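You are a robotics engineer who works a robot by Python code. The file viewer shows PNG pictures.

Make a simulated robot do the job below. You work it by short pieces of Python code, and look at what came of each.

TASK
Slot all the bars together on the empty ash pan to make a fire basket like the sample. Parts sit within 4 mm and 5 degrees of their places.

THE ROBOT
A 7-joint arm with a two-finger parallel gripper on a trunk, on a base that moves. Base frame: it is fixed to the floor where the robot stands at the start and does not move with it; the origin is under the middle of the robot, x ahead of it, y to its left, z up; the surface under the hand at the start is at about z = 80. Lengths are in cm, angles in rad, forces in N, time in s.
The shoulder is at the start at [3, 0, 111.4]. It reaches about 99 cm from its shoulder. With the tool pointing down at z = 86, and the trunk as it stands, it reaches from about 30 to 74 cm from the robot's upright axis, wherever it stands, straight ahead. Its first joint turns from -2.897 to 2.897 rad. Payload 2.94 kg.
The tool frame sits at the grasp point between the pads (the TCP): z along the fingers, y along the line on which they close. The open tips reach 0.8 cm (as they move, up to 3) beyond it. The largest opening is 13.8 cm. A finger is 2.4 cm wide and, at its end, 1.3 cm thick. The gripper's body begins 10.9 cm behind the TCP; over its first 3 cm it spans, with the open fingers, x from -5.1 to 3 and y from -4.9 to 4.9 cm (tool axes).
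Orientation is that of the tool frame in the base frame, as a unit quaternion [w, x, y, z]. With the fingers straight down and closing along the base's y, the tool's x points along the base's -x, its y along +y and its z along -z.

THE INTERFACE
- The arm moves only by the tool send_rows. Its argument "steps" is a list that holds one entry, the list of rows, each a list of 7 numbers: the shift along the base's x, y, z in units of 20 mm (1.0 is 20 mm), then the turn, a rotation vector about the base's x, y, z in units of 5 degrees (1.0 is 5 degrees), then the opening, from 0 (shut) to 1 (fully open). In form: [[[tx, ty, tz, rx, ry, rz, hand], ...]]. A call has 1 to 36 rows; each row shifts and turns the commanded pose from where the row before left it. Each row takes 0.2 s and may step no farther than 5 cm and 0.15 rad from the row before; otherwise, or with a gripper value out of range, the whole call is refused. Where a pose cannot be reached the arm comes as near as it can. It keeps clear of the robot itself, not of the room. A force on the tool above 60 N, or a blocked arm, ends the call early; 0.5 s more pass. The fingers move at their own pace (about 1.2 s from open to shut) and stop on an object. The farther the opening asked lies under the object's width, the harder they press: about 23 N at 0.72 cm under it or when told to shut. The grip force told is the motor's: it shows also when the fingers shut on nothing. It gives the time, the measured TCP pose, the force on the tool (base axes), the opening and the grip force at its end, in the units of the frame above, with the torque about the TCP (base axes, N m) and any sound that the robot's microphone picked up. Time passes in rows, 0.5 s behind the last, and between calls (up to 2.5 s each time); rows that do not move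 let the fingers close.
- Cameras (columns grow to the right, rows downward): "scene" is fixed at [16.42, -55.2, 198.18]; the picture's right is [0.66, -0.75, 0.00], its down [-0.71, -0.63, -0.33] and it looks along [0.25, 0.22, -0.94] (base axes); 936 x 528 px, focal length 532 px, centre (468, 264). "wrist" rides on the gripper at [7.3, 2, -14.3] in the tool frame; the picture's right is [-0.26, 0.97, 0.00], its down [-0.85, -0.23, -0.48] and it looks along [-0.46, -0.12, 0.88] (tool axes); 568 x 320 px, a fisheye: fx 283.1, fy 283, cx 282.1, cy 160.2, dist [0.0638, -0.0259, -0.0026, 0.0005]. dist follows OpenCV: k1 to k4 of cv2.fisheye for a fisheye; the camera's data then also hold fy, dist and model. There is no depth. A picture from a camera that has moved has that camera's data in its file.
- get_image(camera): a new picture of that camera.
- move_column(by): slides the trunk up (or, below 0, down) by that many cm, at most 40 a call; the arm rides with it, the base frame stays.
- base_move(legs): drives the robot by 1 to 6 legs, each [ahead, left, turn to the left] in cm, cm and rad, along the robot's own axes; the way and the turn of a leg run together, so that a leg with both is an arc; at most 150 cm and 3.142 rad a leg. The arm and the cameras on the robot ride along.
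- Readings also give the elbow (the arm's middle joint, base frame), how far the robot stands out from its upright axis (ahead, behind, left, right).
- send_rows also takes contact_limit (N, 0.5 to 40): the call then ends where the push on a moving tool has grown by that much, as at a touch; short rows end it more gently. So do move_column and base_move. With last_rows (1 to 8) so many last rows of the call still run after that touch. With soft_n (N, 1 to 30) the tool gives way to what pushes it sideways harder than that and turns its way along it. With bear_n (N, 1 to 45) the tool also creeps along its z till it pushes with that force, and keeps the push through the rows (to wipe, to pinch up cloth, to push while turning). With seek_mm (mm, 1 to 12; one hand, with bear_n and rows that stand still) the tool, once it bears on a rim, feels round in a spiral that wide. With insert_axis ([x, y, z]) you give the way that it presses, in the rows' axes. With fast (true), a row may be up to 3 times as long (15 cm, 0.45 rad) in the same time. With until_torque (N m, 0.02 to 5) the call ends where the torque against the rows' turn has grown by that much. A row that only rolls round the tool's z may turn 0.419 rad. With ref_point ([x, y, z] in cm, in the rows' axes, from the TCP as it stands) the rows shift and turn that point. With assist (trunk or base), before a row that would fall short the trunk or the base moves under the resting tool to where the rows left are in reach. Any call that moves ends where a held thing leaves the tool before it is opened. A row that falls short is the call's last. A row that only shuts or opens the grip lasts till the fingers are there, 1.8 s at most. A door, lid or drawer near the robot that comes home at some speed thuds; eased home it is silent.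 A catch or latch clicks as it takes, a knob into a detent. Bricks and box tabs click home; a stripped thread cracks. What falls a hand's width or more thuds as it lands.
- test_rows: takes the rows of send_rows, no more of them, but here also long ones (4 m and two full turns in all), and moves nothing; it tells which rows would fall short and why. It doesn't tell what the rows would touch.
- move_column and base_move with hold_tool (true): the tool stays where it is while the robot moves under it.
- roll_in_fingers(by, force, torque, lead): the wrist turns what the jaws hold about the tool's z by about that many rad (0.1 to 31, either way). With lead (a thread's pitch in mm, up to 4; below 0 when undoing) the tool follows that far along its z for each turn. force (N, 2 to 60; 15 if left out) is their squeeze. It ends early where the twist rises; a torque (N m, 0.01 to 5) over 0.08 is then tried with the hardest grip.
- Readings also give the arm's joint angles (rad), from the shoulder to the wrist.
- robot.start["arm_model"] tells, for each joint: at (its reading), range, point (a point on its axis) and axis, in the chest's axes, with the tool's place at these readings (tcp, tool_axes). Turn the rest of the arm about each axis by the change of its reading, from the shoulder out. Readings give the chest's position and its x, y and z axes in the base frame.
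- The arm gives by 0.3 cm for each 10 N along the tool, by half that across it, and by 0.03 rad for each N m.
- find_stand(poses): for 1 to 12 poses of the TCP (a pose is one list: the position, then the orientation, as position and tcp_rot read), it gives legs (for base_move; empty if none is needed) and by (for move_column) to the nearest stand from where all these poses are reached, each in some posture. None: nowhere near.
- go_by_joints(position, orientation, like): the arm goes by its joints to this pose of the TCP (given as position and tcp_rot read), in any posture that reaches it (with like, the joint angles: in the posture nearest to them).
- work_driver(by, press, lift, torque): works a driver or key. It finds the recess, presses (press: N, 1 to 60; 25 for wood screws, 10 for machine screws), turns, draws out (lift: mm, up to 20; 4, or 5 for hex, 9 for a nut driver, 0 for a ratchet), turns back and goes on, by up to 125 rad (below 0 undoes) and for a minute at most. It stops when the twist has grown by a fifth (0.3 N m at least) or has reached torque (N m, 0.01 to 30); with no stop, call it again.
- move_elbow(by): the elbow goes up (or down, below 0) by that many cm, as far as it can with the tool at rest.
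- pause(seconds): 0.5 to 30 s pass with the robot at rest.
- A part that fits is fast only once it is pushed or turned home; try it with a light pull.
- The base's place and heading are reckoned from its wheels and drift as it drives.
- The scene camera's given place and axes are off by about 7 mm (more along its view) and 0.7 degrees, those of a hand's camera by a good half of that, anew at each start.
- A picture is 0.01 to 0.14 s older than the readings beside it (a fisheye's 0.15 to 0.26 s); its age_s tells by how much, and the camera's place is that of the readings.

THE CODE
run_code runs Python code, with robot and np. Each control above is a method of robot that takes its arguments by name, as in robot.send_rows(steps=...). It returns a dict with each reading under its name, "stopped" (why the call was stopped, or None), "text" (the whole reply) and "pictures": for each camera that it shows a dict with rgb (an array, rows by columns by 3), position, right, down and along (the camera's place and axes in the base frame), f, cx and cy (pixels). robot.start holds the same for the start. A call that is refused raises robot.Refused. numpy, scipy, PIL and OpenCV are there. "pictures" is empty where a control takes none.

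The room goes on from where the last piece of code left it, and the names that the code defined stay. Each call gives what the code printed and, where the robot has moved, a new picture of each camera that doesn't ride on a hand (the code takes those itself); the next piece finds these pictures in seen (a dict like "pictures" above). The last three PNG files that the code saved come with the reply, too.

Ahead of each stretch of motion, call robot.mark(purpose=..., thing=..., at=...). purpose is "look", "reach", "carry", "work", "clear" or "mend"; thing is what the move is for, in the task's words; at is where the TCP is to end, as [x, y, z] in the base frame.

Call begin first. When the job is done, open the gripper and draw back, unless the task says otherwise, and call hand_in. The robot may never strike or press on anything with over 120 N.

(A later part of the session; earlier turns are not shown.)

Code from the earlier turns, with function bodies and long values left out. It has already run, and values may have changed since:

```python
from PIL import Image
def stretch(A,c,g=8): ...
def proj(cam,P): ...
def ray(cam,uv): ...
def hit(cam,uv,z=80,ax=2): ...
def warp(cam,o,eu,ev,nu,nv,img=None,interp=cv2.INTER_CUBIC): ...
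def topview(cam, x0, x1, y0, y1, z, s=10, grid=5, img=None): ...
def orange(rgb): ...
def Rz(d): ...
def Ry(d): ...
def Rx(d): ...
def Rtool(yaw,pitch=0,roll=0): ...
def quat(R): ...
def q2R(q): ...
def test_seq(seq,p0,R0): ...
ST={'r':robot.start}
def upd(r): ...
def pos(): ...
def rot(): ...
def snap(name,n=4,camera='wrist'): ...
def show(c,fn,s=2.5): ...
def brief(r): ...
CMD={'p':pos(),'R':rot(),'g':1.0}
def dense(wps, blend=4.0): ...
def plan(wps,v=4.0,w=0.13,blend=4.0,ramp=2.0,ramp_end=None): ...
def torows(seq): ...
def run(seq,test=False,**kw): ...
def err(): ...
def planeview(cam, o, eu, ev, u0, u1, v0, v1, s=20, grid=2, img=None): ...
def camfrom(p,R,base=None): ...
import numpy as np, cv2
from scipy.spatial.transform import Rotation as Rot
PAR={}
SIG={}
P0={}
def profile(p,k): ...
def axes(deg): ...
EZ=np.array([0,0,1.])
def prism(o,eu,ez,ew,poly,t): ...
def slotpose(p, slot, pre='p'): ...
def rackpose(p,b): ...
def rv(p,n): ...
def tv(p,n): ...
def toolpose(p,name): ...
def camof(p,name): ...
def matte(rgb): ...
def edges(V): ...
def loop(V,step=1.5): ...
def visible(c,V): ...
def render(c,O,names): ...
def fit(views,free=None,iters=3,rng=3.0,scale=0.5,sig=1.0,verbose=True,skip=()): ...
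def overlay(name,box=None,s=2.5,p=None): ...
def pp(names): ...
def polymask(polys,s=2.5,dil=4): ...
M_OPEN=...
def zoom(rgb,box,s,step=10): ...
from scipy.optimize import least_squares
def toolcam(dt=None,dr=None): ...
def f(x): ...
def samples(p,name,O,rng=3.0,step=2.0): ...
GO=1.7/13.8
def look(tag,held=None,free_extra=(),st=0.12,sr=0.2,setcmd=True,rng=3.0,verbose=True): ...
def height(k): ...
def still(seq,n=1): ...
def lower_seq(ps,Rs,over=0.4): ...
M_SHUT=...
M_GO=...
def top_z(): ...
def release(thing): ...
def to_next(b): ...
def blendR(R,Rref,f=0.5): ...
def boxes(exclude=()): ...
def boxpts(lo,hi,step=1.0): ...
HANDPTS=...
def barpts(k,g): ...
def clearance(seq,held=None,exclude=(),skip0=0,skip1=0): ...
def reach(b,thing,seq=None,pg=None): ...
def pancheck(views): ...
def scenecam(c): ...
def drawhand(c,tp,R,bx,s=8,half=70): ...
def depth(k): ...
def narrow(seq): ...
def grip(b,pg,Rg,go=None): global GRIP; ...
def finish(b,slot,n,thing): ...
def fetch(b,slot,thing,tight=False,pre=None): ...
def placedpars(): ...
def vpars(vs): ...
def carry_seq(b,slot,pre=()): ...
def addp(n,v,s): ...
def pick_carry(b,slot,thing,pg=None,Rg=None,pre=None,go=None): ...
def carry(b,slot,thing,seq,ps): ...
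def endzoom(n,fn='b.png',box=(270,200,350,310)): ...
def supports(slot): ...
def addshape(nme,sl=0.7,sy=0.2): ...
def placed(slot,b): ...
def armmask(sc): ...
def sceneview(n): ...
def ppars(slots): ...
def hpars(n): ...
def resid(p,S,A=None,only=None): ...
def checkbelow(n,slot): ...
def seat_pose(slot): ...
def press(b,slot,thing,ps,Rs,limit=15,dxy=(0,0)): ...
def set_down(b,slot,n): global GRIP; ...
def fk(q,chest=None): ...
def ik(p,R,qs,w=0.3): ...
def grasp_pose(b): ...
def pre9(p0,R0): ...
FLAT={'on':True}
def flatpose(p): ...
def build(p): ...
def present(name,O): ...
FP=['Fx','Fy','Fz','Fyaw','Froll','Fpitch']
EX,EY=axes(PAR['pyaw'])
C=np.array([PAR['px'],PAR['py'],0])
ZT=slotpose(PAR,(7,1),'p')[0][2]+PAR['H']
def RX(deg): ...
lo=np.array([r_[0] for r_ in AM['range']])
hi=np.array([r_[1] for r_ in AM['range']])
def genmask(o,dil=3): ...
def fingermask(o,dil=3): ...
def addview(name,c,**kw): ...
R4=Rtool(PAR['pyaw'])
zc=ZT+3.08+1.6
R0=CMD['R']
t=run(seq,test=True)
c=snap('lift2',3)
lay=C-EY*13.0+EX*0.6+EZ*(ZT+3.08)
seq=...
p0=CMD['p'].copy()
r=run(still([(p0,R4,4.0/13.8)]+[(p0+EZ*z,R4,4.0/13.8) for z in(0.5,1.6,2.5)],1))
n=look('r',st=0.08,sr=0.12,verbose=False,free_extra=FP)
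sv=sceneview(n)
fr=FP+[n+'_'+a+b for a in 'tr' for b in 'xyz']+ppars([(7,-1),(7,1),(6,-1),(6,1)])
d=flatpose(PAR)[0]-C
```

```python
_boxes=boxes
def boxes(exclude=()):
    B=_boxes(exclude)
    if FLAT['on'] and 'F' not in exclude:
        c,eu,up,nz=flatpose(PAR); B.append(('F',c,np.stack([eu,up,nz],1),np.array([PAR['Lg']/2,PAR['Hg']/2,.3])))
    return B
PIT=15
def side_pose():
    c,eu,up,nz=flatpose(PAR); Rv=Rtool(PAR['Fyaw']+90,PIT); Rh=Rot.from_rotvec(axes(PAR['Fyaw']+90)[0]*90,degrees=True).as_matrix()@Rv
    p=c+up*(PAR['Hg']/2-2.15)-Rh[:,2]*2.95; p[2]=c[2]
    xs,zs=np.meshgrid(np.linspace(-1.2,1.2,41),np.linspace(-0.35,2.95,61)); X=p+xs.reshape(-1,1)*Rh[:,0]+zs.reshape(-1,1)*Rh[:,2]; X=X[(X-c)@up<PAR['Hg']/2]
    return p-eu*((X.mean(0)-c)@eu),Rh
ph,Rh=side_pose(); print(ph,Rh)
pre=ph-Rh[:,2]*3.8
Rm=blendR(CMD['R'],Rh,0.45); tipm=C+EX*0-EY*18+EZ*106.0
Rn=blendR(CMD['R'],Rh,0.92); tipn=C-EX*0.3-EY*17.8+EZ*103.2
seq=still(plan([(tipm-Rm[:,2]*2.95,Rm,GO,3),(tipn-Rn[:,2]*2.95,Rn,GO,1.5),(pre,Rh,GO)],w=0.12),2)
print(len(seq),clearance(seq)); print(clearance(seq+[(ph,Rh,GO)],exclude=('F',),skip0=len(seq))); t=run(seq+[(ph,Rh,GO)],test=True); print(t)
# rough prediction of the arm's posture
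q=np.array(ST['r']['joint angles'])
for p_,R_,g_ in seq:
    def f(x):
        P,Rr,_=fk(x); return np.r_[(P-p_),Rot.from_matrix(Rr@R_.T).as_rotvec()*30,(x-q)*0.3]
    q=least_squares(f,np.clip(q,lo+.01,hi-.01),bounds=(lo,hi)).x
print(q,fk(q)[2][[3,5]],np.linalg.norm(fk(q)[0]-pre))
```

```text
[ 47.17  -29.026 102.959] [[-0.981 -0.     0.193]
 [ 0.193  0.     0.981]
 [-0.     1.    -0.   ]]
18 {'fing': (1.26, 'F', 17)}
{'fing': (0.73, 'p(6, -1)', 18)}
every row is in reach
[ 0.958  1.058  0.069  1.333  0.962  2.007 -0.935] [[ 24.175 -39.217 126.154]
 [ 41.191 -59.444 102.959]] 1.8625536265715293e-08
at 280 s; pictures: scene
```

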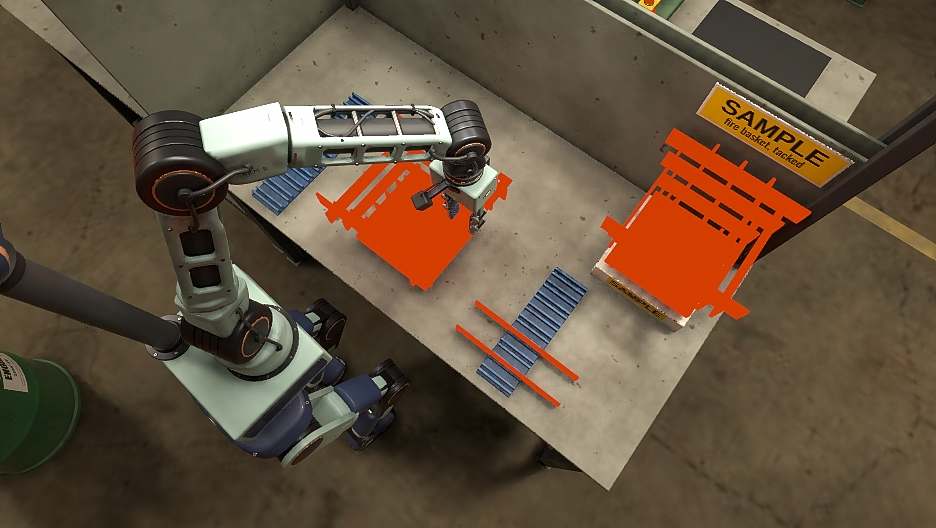

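```python
PIT=20; ph,Rh=side_pose(); pre=ph-Rh[:,2]*4.2
Rm=blendR(CMD['R'],Rh,0.4); tipm=C-EY*19+EZ*106.5
Rn=blendR(CMD['R'],Rh,0.92); tipn=C-EX*0.8-EY*19+EZ*103.3
seq=still(plan([(tipm-Rm[:,2]*2.95,Rm,GO,3),(tipn-Rn[:,2]*2.95,Rn,GO,1.5),(pre,Rh,GO)],w=0.115),2)
cl=clearance(seq); t=run(seq+[(ph,Rh,GO)],test=True); print(len(seq),cl,t)
assert t.startswith('every') and min(v[0] for v in cl.values())>1.2
robot.mark(purpose='mend',thing='fallen grill bar, new grip by its faces',at=[float(x) for x in ph])
r=run(seq); print(r['text']); print(err())
n=look('g',st=0.08,sr=0.12,setcmd=False); sv=sceneview(n)
fit([n,sv,'v78r'],FP+[n+'_'+a+b for a in 'tr' for b in 'xyz'],iters=2,rng=2.0,scale=0.4); pp(FP); tp,Rt=toolpose(PAR,n); print('fit-cmd',tp-CMD['p'],Rot.from_matrix(Rt@CMD['R'].T).as_rotvec(degrees=True))
print('bar centre in tool',Rt.T@(flatpose(PAR)[0]-tp))
Image.fromarray(overlay(n)).save('a.png')
```

```text
18 {'fing': (1.43, 'F', 15)} every row is in reach
time_s: 283.2
position: [45.97, -32.94, 102.98]
tcp_rot: [0.098, 0.099, 0.7, 0.701]
contact_force: [-1.3, 0.5, -0.1]
mean force: [-0.29, -0.17, 0.11]
torque: [0.0, 0.0, 0.0]
opening: 1.67
finger_force: 0.1
joint angles: [0.997, 1.016, 0.068, 1.428, 0.991, 1.95, -0.963]
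elbow: [23.01, -39.06, 127.68]
joints allow a turn about the tool's z of: [4.014, -3.142]
trunk travel left (down, up): [-33.5, 11.9]
robot x, y, heading: [2.1, -12.28, -0.0]
stands out: [45.9, 28.3, 28.3, 51.7]
chest position: [1.99, -12.32, 111.44]
chest axes: [[1.0, 0.002, -0.0001], [-0.002, 1.0, 0.0], [0.0001, 0.0, 1.0]]
(array([0.1 , 0.05, 0.02]), array([0.09, 0.07, 0.12]))
v79g:290/25 0.19
v79g fit-read [-0.008  0.06   0.062] [ 0.029 -0.076 -0.041] fit-cmd [0.064 0.066 0.121] [0.082 0.034 0.101]
v79g:290/22 0.19 Sv79g:1543/84 0.25 v78r:1227/83 0.14
Fx=47.46(0.08) Fy=-26.79(0.01) Fz=102.95(0.03) Fyaw=-86.14(0.07) Froll=-0.36(1.14) Fpitch=-0.10(0.24)
fit-cmd [0.06  0.066 0.113] [0.091 0.016 0.108]
bar centre in tool [ 0.224 -0.135  6.315]
at 283 s; pictures: scene, a.png
```

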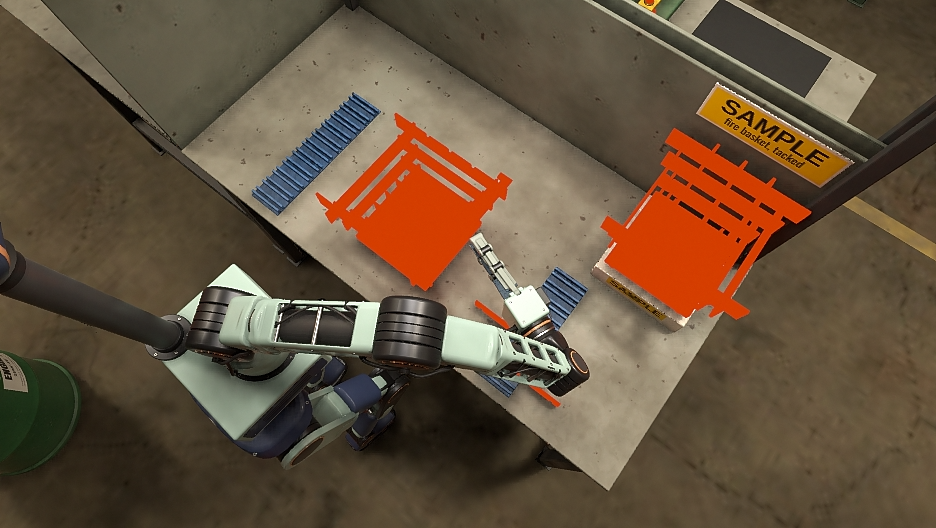

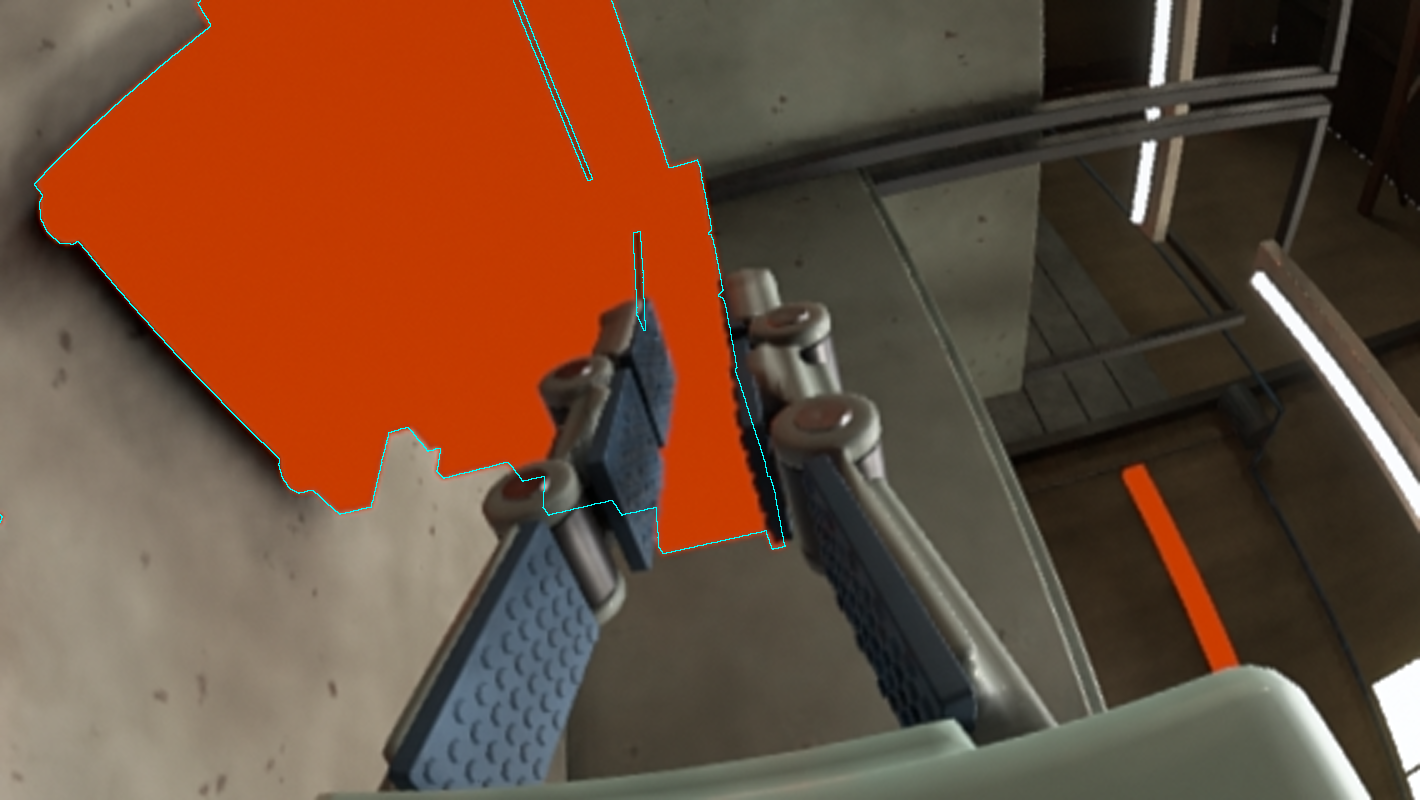

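```python
CMD['p'],CMD['R']=tp,Rt
ph,Rh=side_pose(); ph=ph+EZ*0.04
seq=[(ph-Rh[:,2]*d,Rh,GO) for d in(3.6,2.7,1.8,0.9,0.3,0.0)]+[(ph,Rh,GO),(ph,Rh,0.0)]
r=run(seq,contact_limit=10); brief(r); print(r.get('mean force'))
n=look('c',st=0.08,sr=0.12,setcmd=False,free_extra=FP); tp,Rt=toolpose(PAR,n)
c,eu,up,nz=flatpose(PAR); o=c-up*PAR['Hg']/2; d=Rt.T@(o-tp)
if eu@Rt[:,0]<0: eu=-eu
GRIP=dict(u=float(d[0]),z=float(d[2]),tilt=float(np.degrees(np.arctan2(-(eu@Rt[:,2]),eu@Rt[:,0])))); print(GRIP,d[1],'top edge toward hand',up@Rt[:,2])
Image.fromarray(overlay(n)).save('a.png')
```

```text
{'stopped': None, 'time_s': 286.0, 'position': [47.0, -28.95, 102.85], 'tcp_rot': [0.098, 0.099, 0.7, 0.7], 'contact_force': [0.7, -0.2, 0.4], 'torque': [0.01, -0.01, -0.03], 'opening': 0.61, 'finger_force': 22.8}
[-0.09, 0.07, 0.45]
v80c:344/19 0.18
v80c fit-read [ 0.02   0.114 -0.003] [-0.075 -0.074 -0.069] fit-cmd [-0.043 -0.029 -0.025] [-0.078 -0.029  0.064]
Fx=47.52(0.45) Fy=-26.78(0.32) Fz=102.96(0.04) Fyaw=-85.83(1.37) Froll=0.20(1.28) Fpitch=0.02(0.26)
{'u': 0.6482287019578996, 'z': 3.6796960220626187, 'tilt': 20.248621723285698} 0.011355204213435634 top edge toward hand -0.9381885931842218
at 286 s; pictures: scene, a.png
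```

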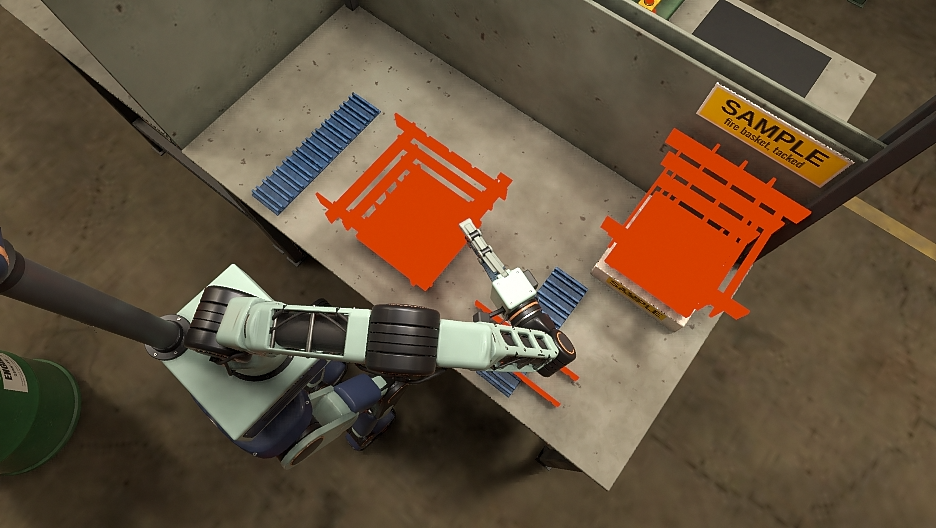

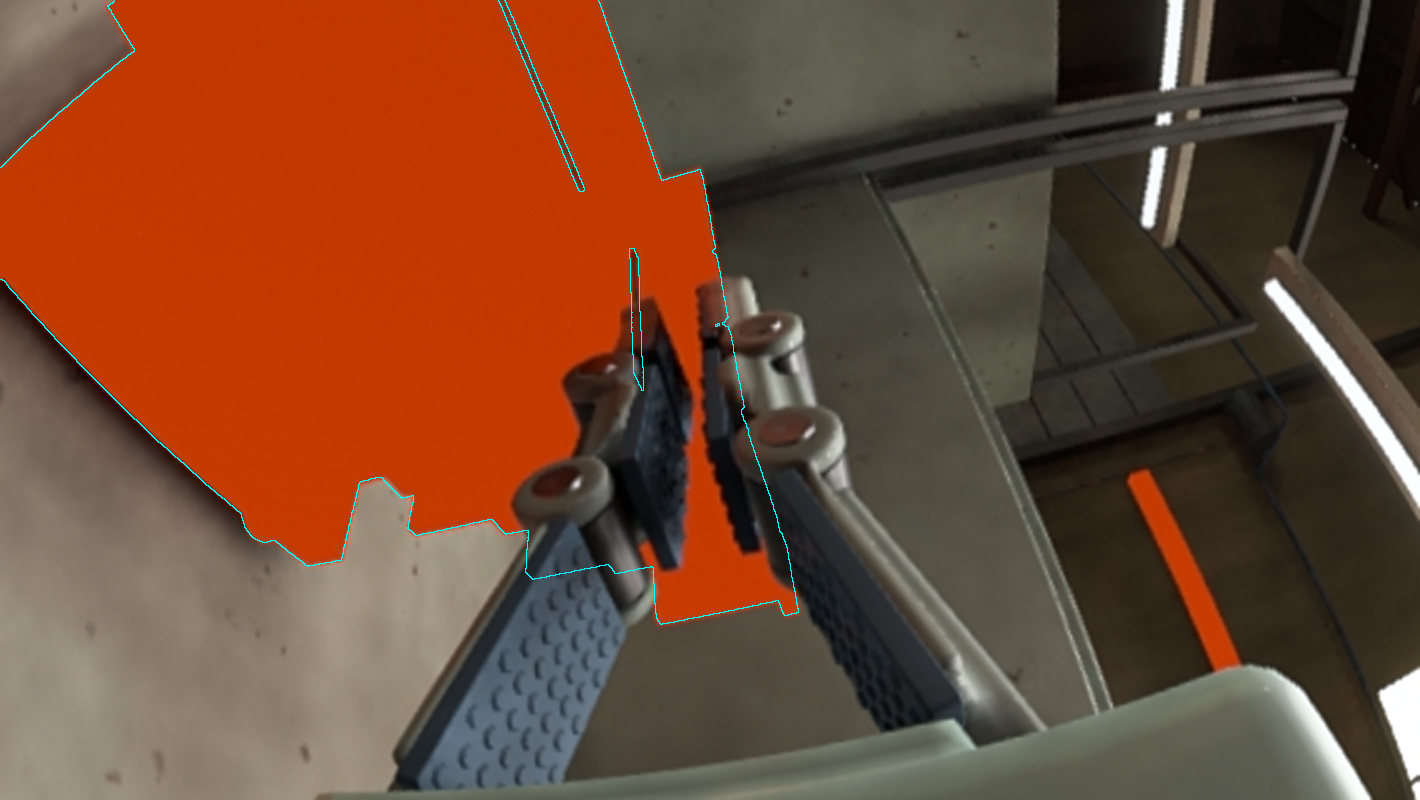

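```python
for k,v in dict(Fx=47.46,Fy=-26.79,Fz=102.96,Fyaw=-86.1,Froll=0,Fpitch=0).items(): PAR[k]=v
c,eu,up,nz=flatpose(PAR); o=c-up*PAR['Hg']/2; d=Rt.T@(o-tp)
if eu@Rt[:,0]<0: eu=-eu
GRIP=dict(u=float(d[0]),z=float(d[2]),tilt=float(np.degrees(np.arctan2(-(eu@Rt[:,2]),eu@Rt[:,0])))); print(GRIP)
FLAT['on']=False; CMD['p'],CMD['R']=tp,Rt
slot=('g',-1); ps,Rs=seat_pose(slot); hov=ps+EZ*3.0; p0=tp.copy()
first=[(p0+EZ*z,Rt,0.0) for z in(0.25,0.75,1.5)]
CMD['p']=p0+EZ*1.5
Rm=blendR(Rt,Rs,0.5)
rest=plan([(p0+EZ*3.6,blendR(Rt,Rs,0.08),0,1.5),((p0+hov)/2+EZ*3.2,Rm,0,3),(hov+EZ*1.6,Rs,0,1.2),(hov,Rs,0)],v=2.5,w=0.11,ramp=1.6); CMD['p']=p0
seq=still(first+rest,2); cl=clearance(seq,'L4',skip0=3,skip1=4); t=run(seq+[(ps,Rs,0)],test=True); print(len(seq),cl,t)
assert t.startswith('every') and min(v[0] for v in cl.values())>1.0
r,n=carry('L4',slot,'right grill bar',seq,ps); assert not r['stopped']
sv=checkbelow(n,slot)
Image.fromarray(overlay(n)).save('a.png'); Image.fromarray(overlay(sv,(300,80,540,300),4)).save('c.png')
```

```text
{'u': 0.7002725958590957, 'z': 3.6535135407272414, 'tilt': 19.980267765196526}
22 {'fing': (2.16, 'p(6, -1)', 3), 'bar': (1.7, 'p(7, -1)', 3)} every row is in reach
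carry None open 0.61 F [0.23, 0.05, -3.69] T [0.02, 0.07, -0.03] q [0.63, -0.077, 0.354, 2.182, 0.218, 0.714, -0.482]
v81h:1348/14 0.22
v81h fit-read [-0.028  0.009 -0.148] [-0.116 -0.064 -0.047] fit-cmd [-0.043 -0.059 -0.093] [-0.04  -0.034 -0.186]
h81u=0.70(0.06) h81w=-0.00(0.02) h81z=3.68(0.15) h81tilt=20.04(0.51)
v81h:1371/13 0.13 Sv81h:1485/75 0.23
p_7_-1u=-0.00(0.09) p_7_-1w=0.01(0.10) p_7_-1z=0.01(0.29) p_7_-1tilt=-0.02(0.97) p_7_-1lean=0.01(0.70) p_7_-1yaw=0.01(0.20)
p_7_1u=-0.05(0.03) p_7_1w=0.03(0.03) p_7_1z=0.04(0.03) p_7_1tilt=0.04(0.15) p_7_1lean=0.86(0.35) p_7_1yaw=0.16(0.13)
h81u=0.71(0.05) h81w=0.00(0.04) h81z=3.68(0.13) h81tilt=20.02(0.50) h81lean=0.39(0.85) h81yaw=0.01(0.21)
fit-read [-0.028  0.023 -0.16 ] fit-cmd [-0.043 -0.045 -0.105]
at 291 s; pictures: scene, a.png, c.png
```

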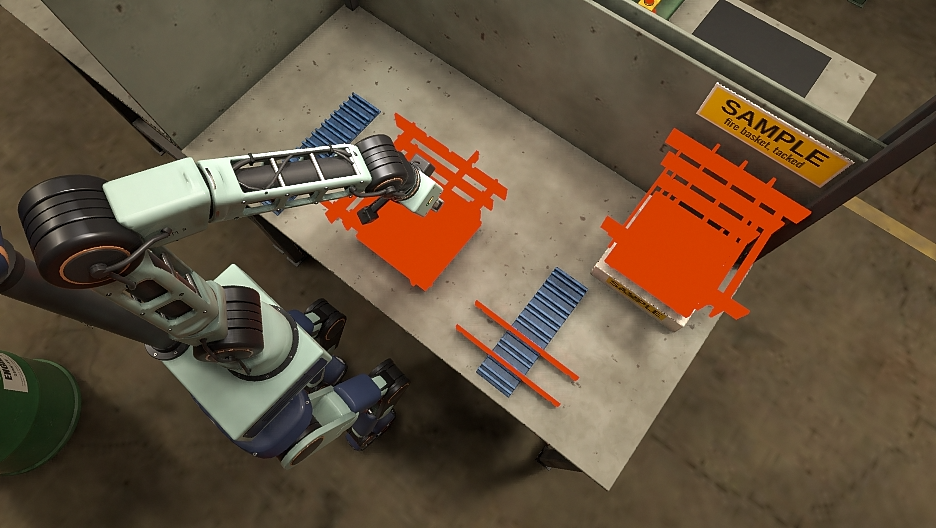

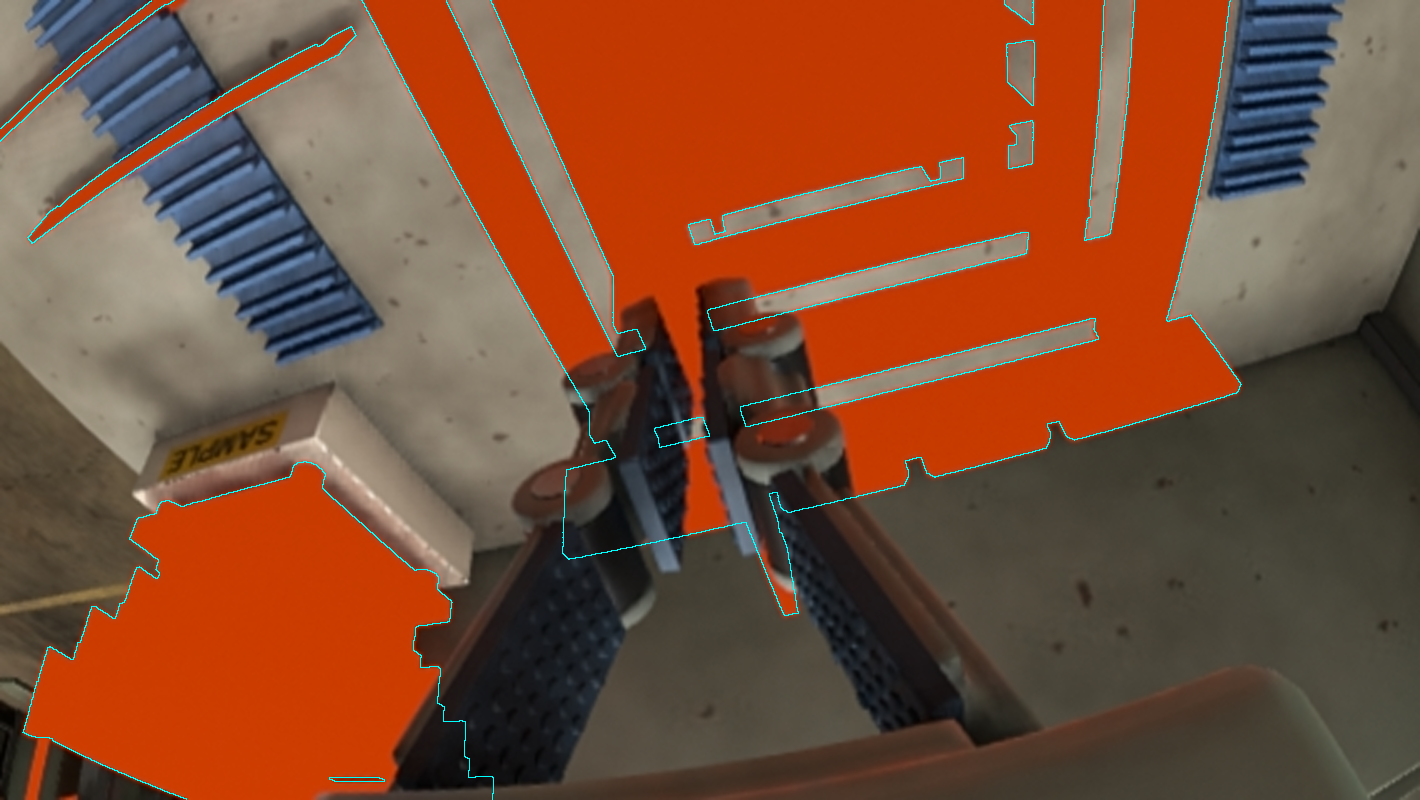

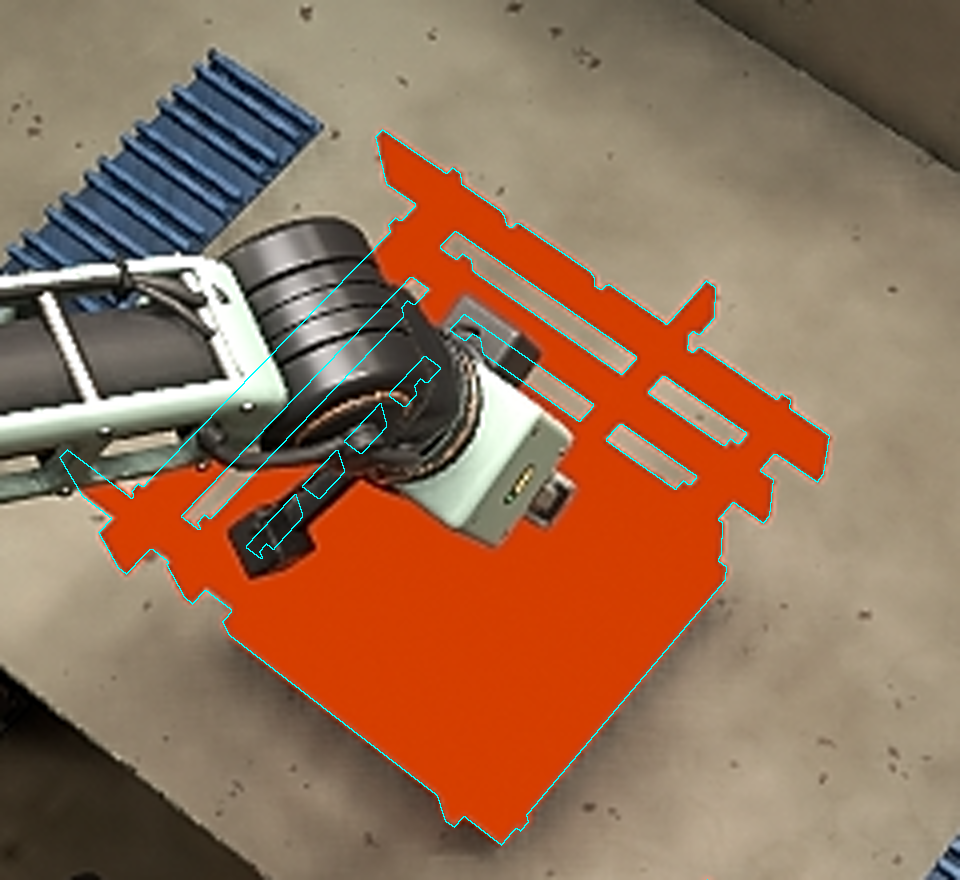

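```python
finish('L4',slot,n,'right grill bar')
def depth(k): return 1.6 if k in('g','s') else 2.2
seq,pg,Rg=to_next('R4'); print(pg)
n=reach('R4','left grill bar (right rack)',seq,pg); print('to target',pg-CMD['p'])
Image.fromarray(overlay(n)).save('a.png')
```

```text
down: stopped in row 14: the force o read-seat [ 0.125  0.133 -0.087] fit-seat [ 0.123  0.005 -0.04 ] F [0.2, -0.6, -3.0] T [-0.02, 0.04, -0.02] open 0.61
h82u=0.72(0.06) h82w=-0.01(0.02) h82z=3.79(0.13) h82tilt=20.09(0.41)
released 1.69 [-0.2, -0.1, 0.5]
[ 42.911 -49.131  84.869]
reach R4 17 {'fing': (1.5, "p('g', -1)", 0)} every row is in reach
None q [0.883, 0.682, 0.157, 1.644, -0.131, 0.831, -2.311]
v83g:344/49 0.13
v83g fit-read [-0.085  0.052  0.101] [ 0.049  0.001 -0.012] fit-cmd [ 0.118  0.074 -0.058] [0.316 0.172 0.004]
to target [-0.118 -0.074 -4.13 ]
at 299 s; pictures: scene, a.png
```

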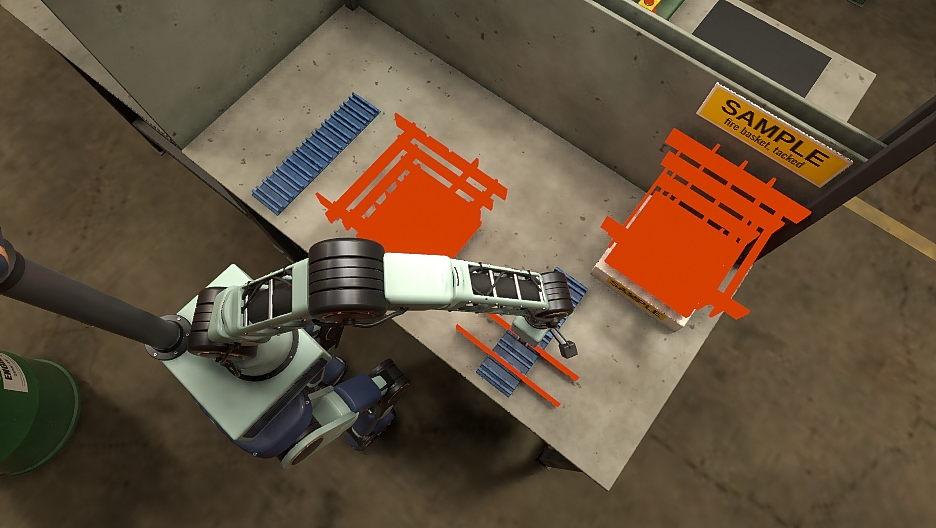

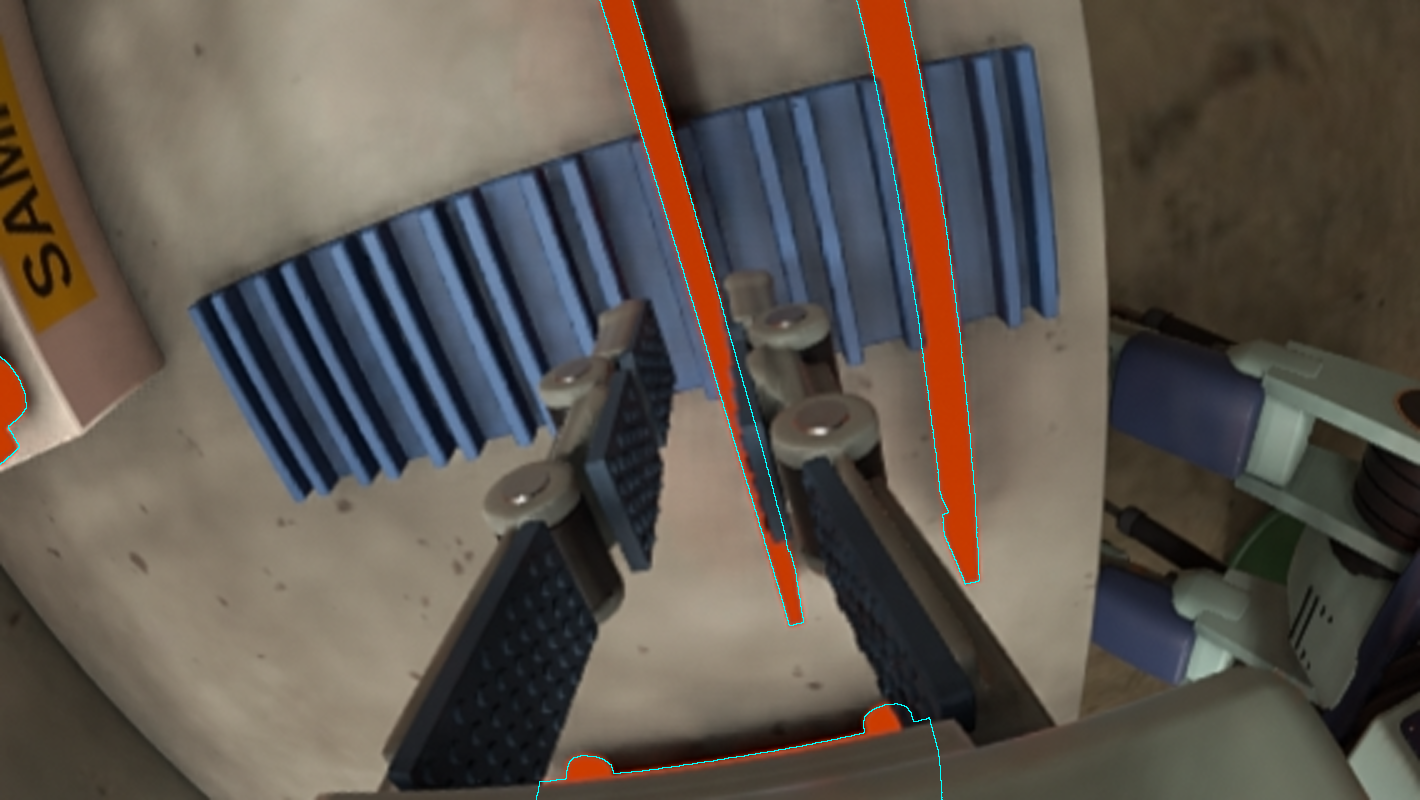

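```python
def carry_seq(b,slot,pre=()):
    ps,Rs=seat_pose(slot); hov=ps+EZ*3.0; p0=CMD['p'].copy(); R0=CMD['R']
    zb=slotpose(PAR,slot,'p')[0][2]
    zc=ps[2]+max(top_z()-zb+2.2,5.0)
    first=[(p0+EZ*z,R0,0.0) for z in(0.2,0.55,1.0,1.6)]
    w=[(np.r_[p0[:2],zc+0.5],blendR(R0,Rs,0.0),0,6.0)]
    CMD['p']=p0+EZ*1.6
    try: rest=plan(w+[(np.r_[hov[:2],zc],Rs,0,2.5),(hov,Rs,0)],v=2.8,ramp=2.5,ramp_end=2.0)
    finally: CMD['p']=p0
    return still(first+rest,2),ps,Rs
_carry=carry
def carry(b,slot,thing,seq,ps):
    r,n=_carry(b,slot,thing,seq,ps); assert not r['stopped']; return r,n
slot=('g',1); n=pick_carry('R4',slot,'left grill bar',go=GO); sv=checkbelow(n,slot)
Image.fromarray(overlay(n)).save('a.png'); Image.fromarray(overlay(sv,(300,80,540,300),4)).save('c.png')
```

```text
grip None open 0.61 F [-0.06, 0.32, 0.2] 22.7
GRIP {'u': -0.06, 'z': 4.36, 'tilt': 0.04} w 0.02 tcp-target [ 0.018 -0.057  0.135]
carry R4 32 {'bar': (2.3, "p('g', -1)", 24), 'fing': (3.78, "p('g', -1)", 24)} every row is in reach
carry None open 0.61 F [-0.64, -0.29, -3.7] T [-0.04, -0.01, 0.02] q [0.229, 0.126, 0.358, 1.902, -0.042, 1.119, 0.079]
v85h:1138/26 0.27
v85h fit-read [ 0.017 -0.081  0.068] [ 0.024 -0.112  0.037] fit-cmd [-0.071 -0.158 -0.226] [ 0.367 -0.135 -0.144]
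h85u=-0.06(0.06) h85w=0.02(0.01) h85z=4.24(0.12) h85tilt=-0.15(0.54)
v85h:1141/30 0.20 Sv85h:1572/84 0.22
p_7_-1u=-0.02(0.07) p_7_-1w=0.09(0.02) p_7_-1z=-0.03(0.09) p_7_-1tilt=0.58(0.48) p_7_-1lean=-0.26(0.33) p_7_-1yaw=0.07(0.09)
p_7_1u=-0.03(0.02) p_7_1w=0.04(0.03) p_7_1z=0.02(0.04) p_7_1tilt=-0.11(0.19) p_7_1lean=0.66(0.36) p_7_1yaw=0.04(0.14)
h85u=-0.08(0.05) h85w=0.01(0.04) h85z=4.24(0.12) h85tilt=-0.06(0.52) h85lean=-0.38(0.51) h85yaw=0.01(0.17)
fit-read [ 0.032 -0.07   0.031] fit-cmd [-0.056 -0.147 -0.262]
at 308 s; pictures: scene, a.png, c.png
```

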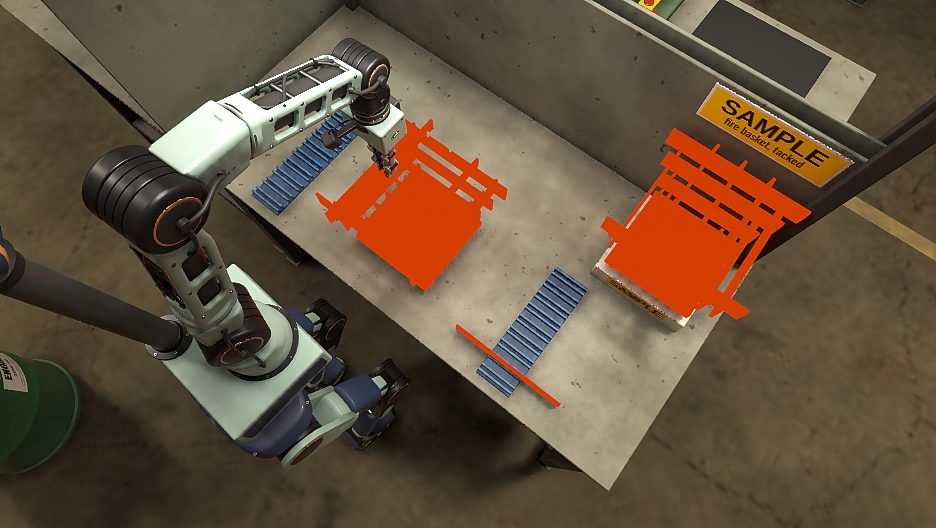

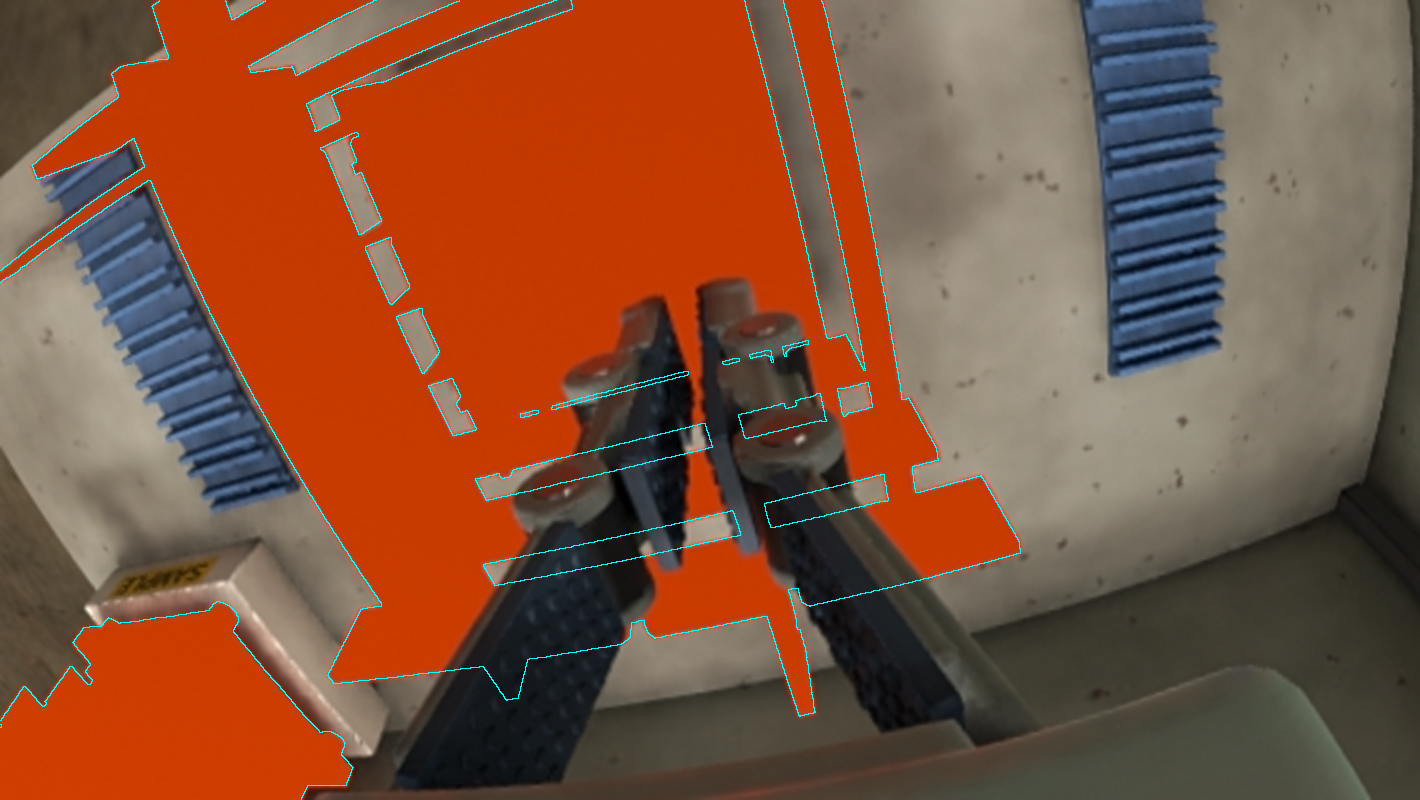

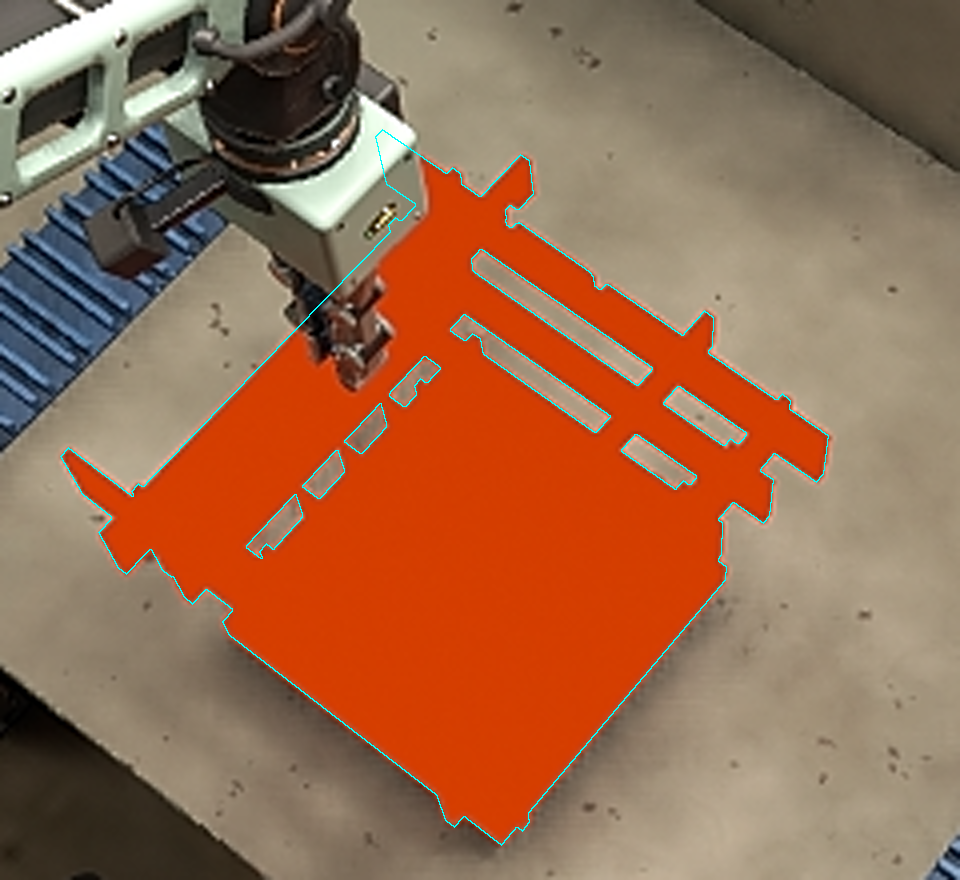

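```python
finish('R4',slot,n,'left grill bar')
seq,pg,Rg=to_next('R2')
n=reach('R2','middle grill bar (right rack)',seq,pg); print('to target',pg-CMD['p']); assert np.abs((pg-CMD['p'])[:2]).max()<0.6
slot=('g',0); n=pick_carry('R2',slot,'middle grill bar',go=GO); sv=checkbelow(n,slot)
Image.fromarray(overlay(n)).save('a.png'); Image.fromarray(overlay(sv,(300,80,540,300),4)).save('c.png')
```

```text
down:  read-seat [ 0.167  0.063 -0.11 ] fit-seat [ 0.027  0.    -0.072] F [-0.6, -2.7, 8.9] T [-0.03, 0.15, 0.0] open 0.61
h86u=-0.09(0.06) h86w=0.01(0.02) h86z=4.23(0.12) h86tilt=-0.14(0.53)
released 1.69 [-0.2, 0.5, 0.4]
reach R2 18 {'fing': (1.72, "p('g', 1)", 0)} every row is in reach
None q [0.92, 0.571, 0.049, 1.84, -0.03, 0.73, -2.499]
v87g:142/0 0.13
v87g fit-read [0.131 0.081 0.11 ] [ 0.096 -0.029  0.056] fit-cmd [0.042 0.316 0.158] [ 0.264 -0.427  0.225]
to target [-0.042 -0.316 -4.346]
grip None open 0.59 F [-0.07, -0.16, 0.03] 23.0
GRIP {'u': -0.24, 'z': 4.2, 'tilt': -0.27} w 0.03 tcp-target [ 0.044 -0.216 -0.019]
carry R2 31 {'bar': (2.26, "p('g', -1)", 25), 'fing': (3.55, "p('g', -1)", 25)} every row is in reach
carry None open 0.59 F [0.29, -0.18, -4.19] T [0.01, 0.01, 0.01] q [0.293, 0.129, 0.276, 1.89, -0.035, 1.134, -0.075]
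v89h:1259/29 0.25
v89h fit-read [-0.152 -0.091  0.067] [ 0.034 -0.017  0.027] fit-cmd [-0.136  0.061  0.069] [0.238 0.07  0.167]
h89u=-0.24(0.06) h89w=0.03(0.01) h89z=4.21(0.12) h89tilt=-0.33(0.54)
v89h:1228/28 0.21 Sv89h:1402/90 0.22
p_7_-1u=-0.00(0.08) p_7_-1w=0.11(0.04) p_7_-1z=0.00(0.14) p_7_-1tilt=0.56(0.71) p_7_-1lean=-0.28(0.35) p_7_-1yaw=0.04(0.14)
p_7_1u=-0.03(0.04) p_7_1w=0.04(0.04) p_7_1z=0.05(0.05) p_7_1tilt=-0.00(0.21) p_7_1lean=0.67(0.35) p_7_1yaw=0.02(0.15)
h89u=-0.26(0.05) h89w=0.00(0.04) h89z=4.21(0.12) h89tilt=-0.23(0.53) h89lean=-0.52(0.52) h89yaw=-0.00(0.17)
fit-read [-0.14  -0.094  0.073] fit-cmd [-0.124  0.058  0.076]
at 326 s; pictures: scene, a.png, c.png
```

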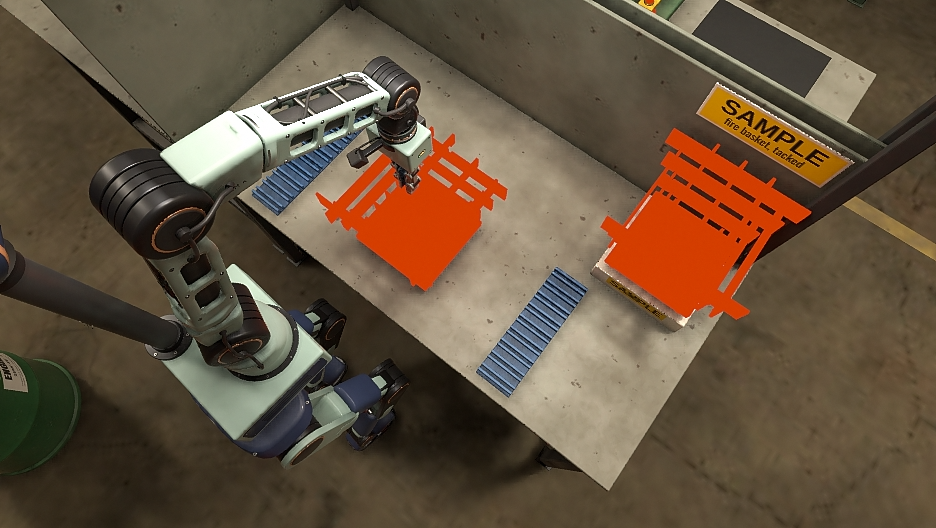

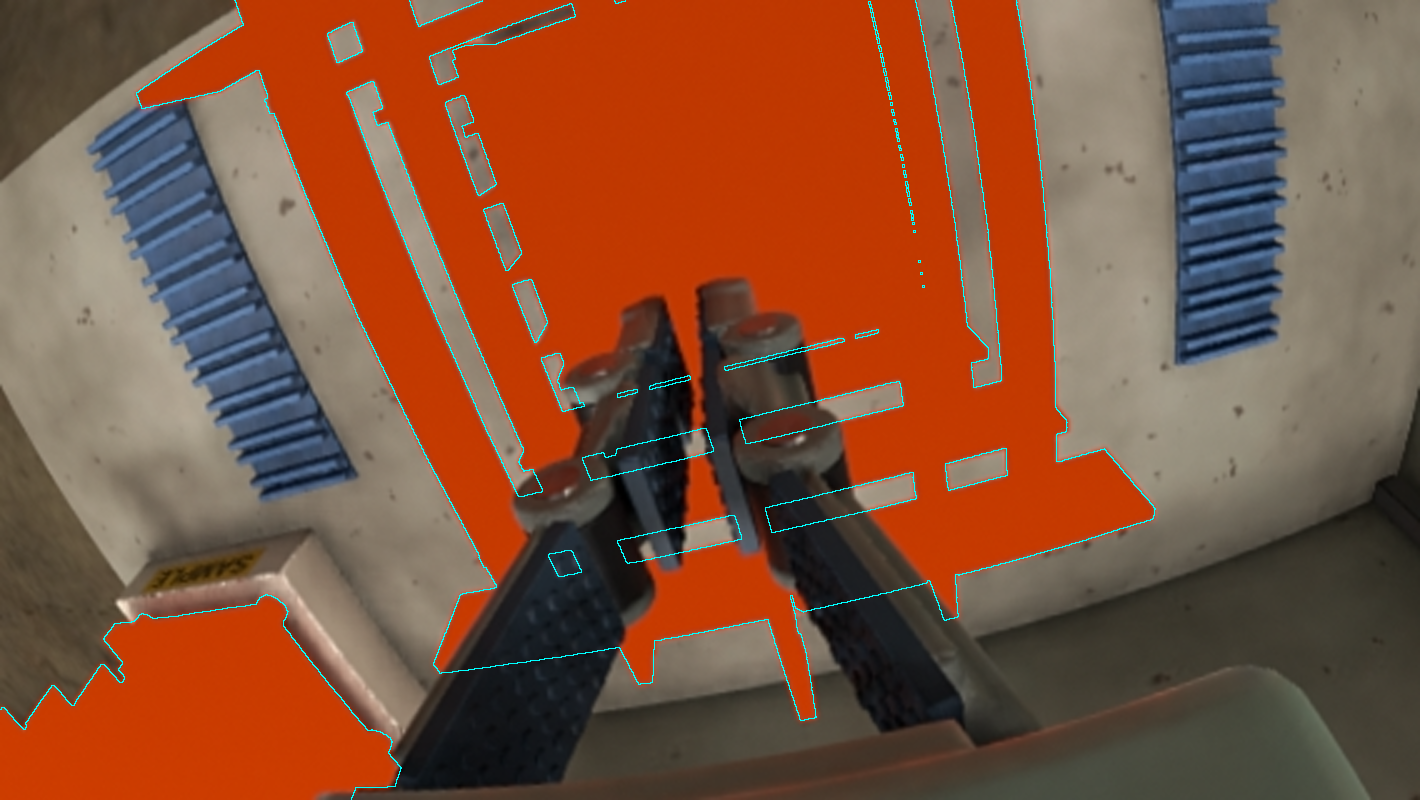

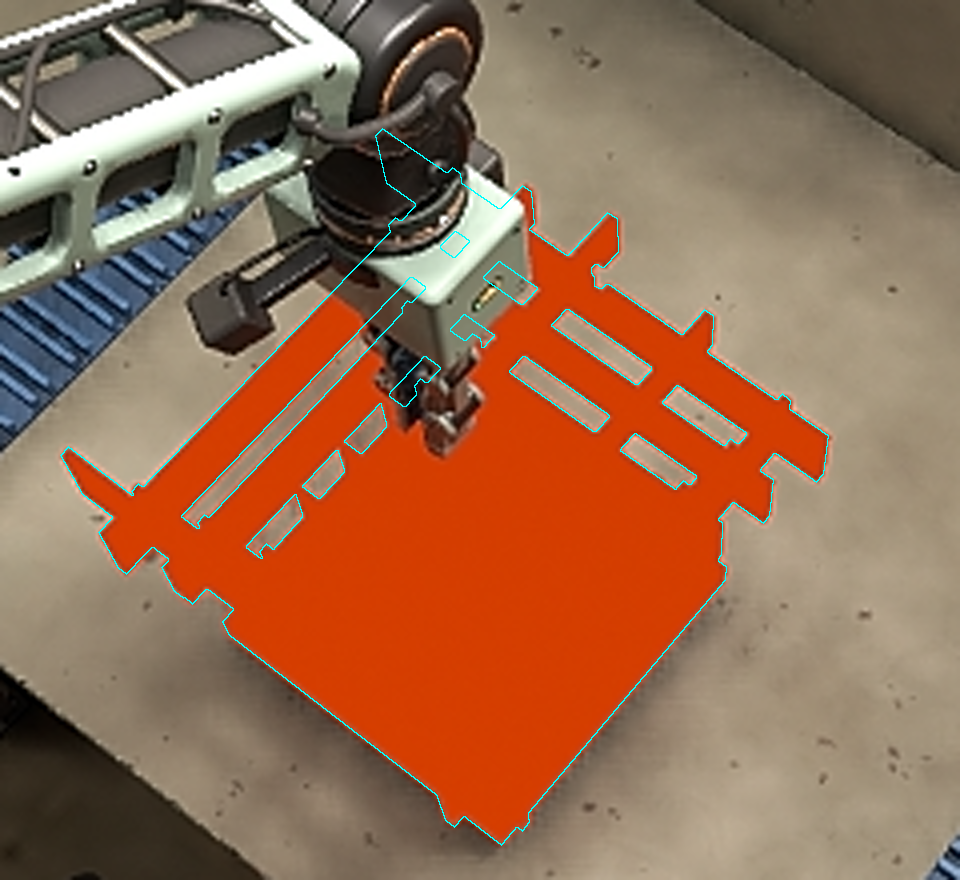

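```python
ok,m=set_down('R2',slot,n); assert ok
placed(slot,'R2')
p0=CMD['p'].copy(); R0=CMD['R']; end=np.array([33,12,116.])
first=[(p0,R0,GO),(p0+EZ*0.8,R0,GO)]
CMD['p']=p0+EZ*0.8; CMD['g']=GO
rest=plan([(p0+EZ*8,R0,GO,3.5),(end,Rtool(-15),1.0)],ramp=1.2); CMD['p']=p0; CMD['g']=0
seq=still(first+rest,2); cl=clearance(seq,skip0=3); t=run(seq,test=True); print(len(seq),cl,t); assert t.startswith('every')
robot.mark(purpose='clear',thing='finished fire basket',at=[float(x) for x in end])
r=run(seq); brief(r)
def fingermask(o,dil=3): return M_SHUT if o<1.0 else M_GO if o<2 else M_OPEN if o>13 else genmask(o)
n=look('f',st=0.08,sr=0.12); sv=sceneview(n)
Image.fromarray(overlay(n)).save('a.png'); Image.fromarray(overlay(sv,(300,60,830,340),3)).save('c.png')
```

```text
down: stopped in row 14: the force o read-seat [ 0.054 -0.1   -0.138] fit-seat [ 0.048 -0.046 -0.033] F [-0.8, 0.1, -1.7] T [-0.01, -0.11, 0.02] open 0.59
h90u=-0.26(0.06) h90w=0.01(0.02) h90z=4.21(0.12) h90tilt=-0.30(0.53)
14 {'fing': (2.6, "p('g', 0)", 3)} every row is in reach
{'stopped': None, 'time_s': 333.7, 'position': [33.02, 11.91, 116.13], 'tcp_rot': [0.001, 0.131, 0.991, 0.0], 'contact_force': [0.0, -1.0, -0.8], 'torque': [-0.04, -0.02, 0.01], 'opening': 13.75, 'finger_force': 0.0}
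v91f:530/18 0.28
v91f fit-read [-0.045 -0.003 -0.013] [-0.052  0.09   0.068] fit-cmd [-0.001 -0.072  0.063] [-0.085  0.082  0.009]
at 334 s; pictures: scene, a.png, c.png
```

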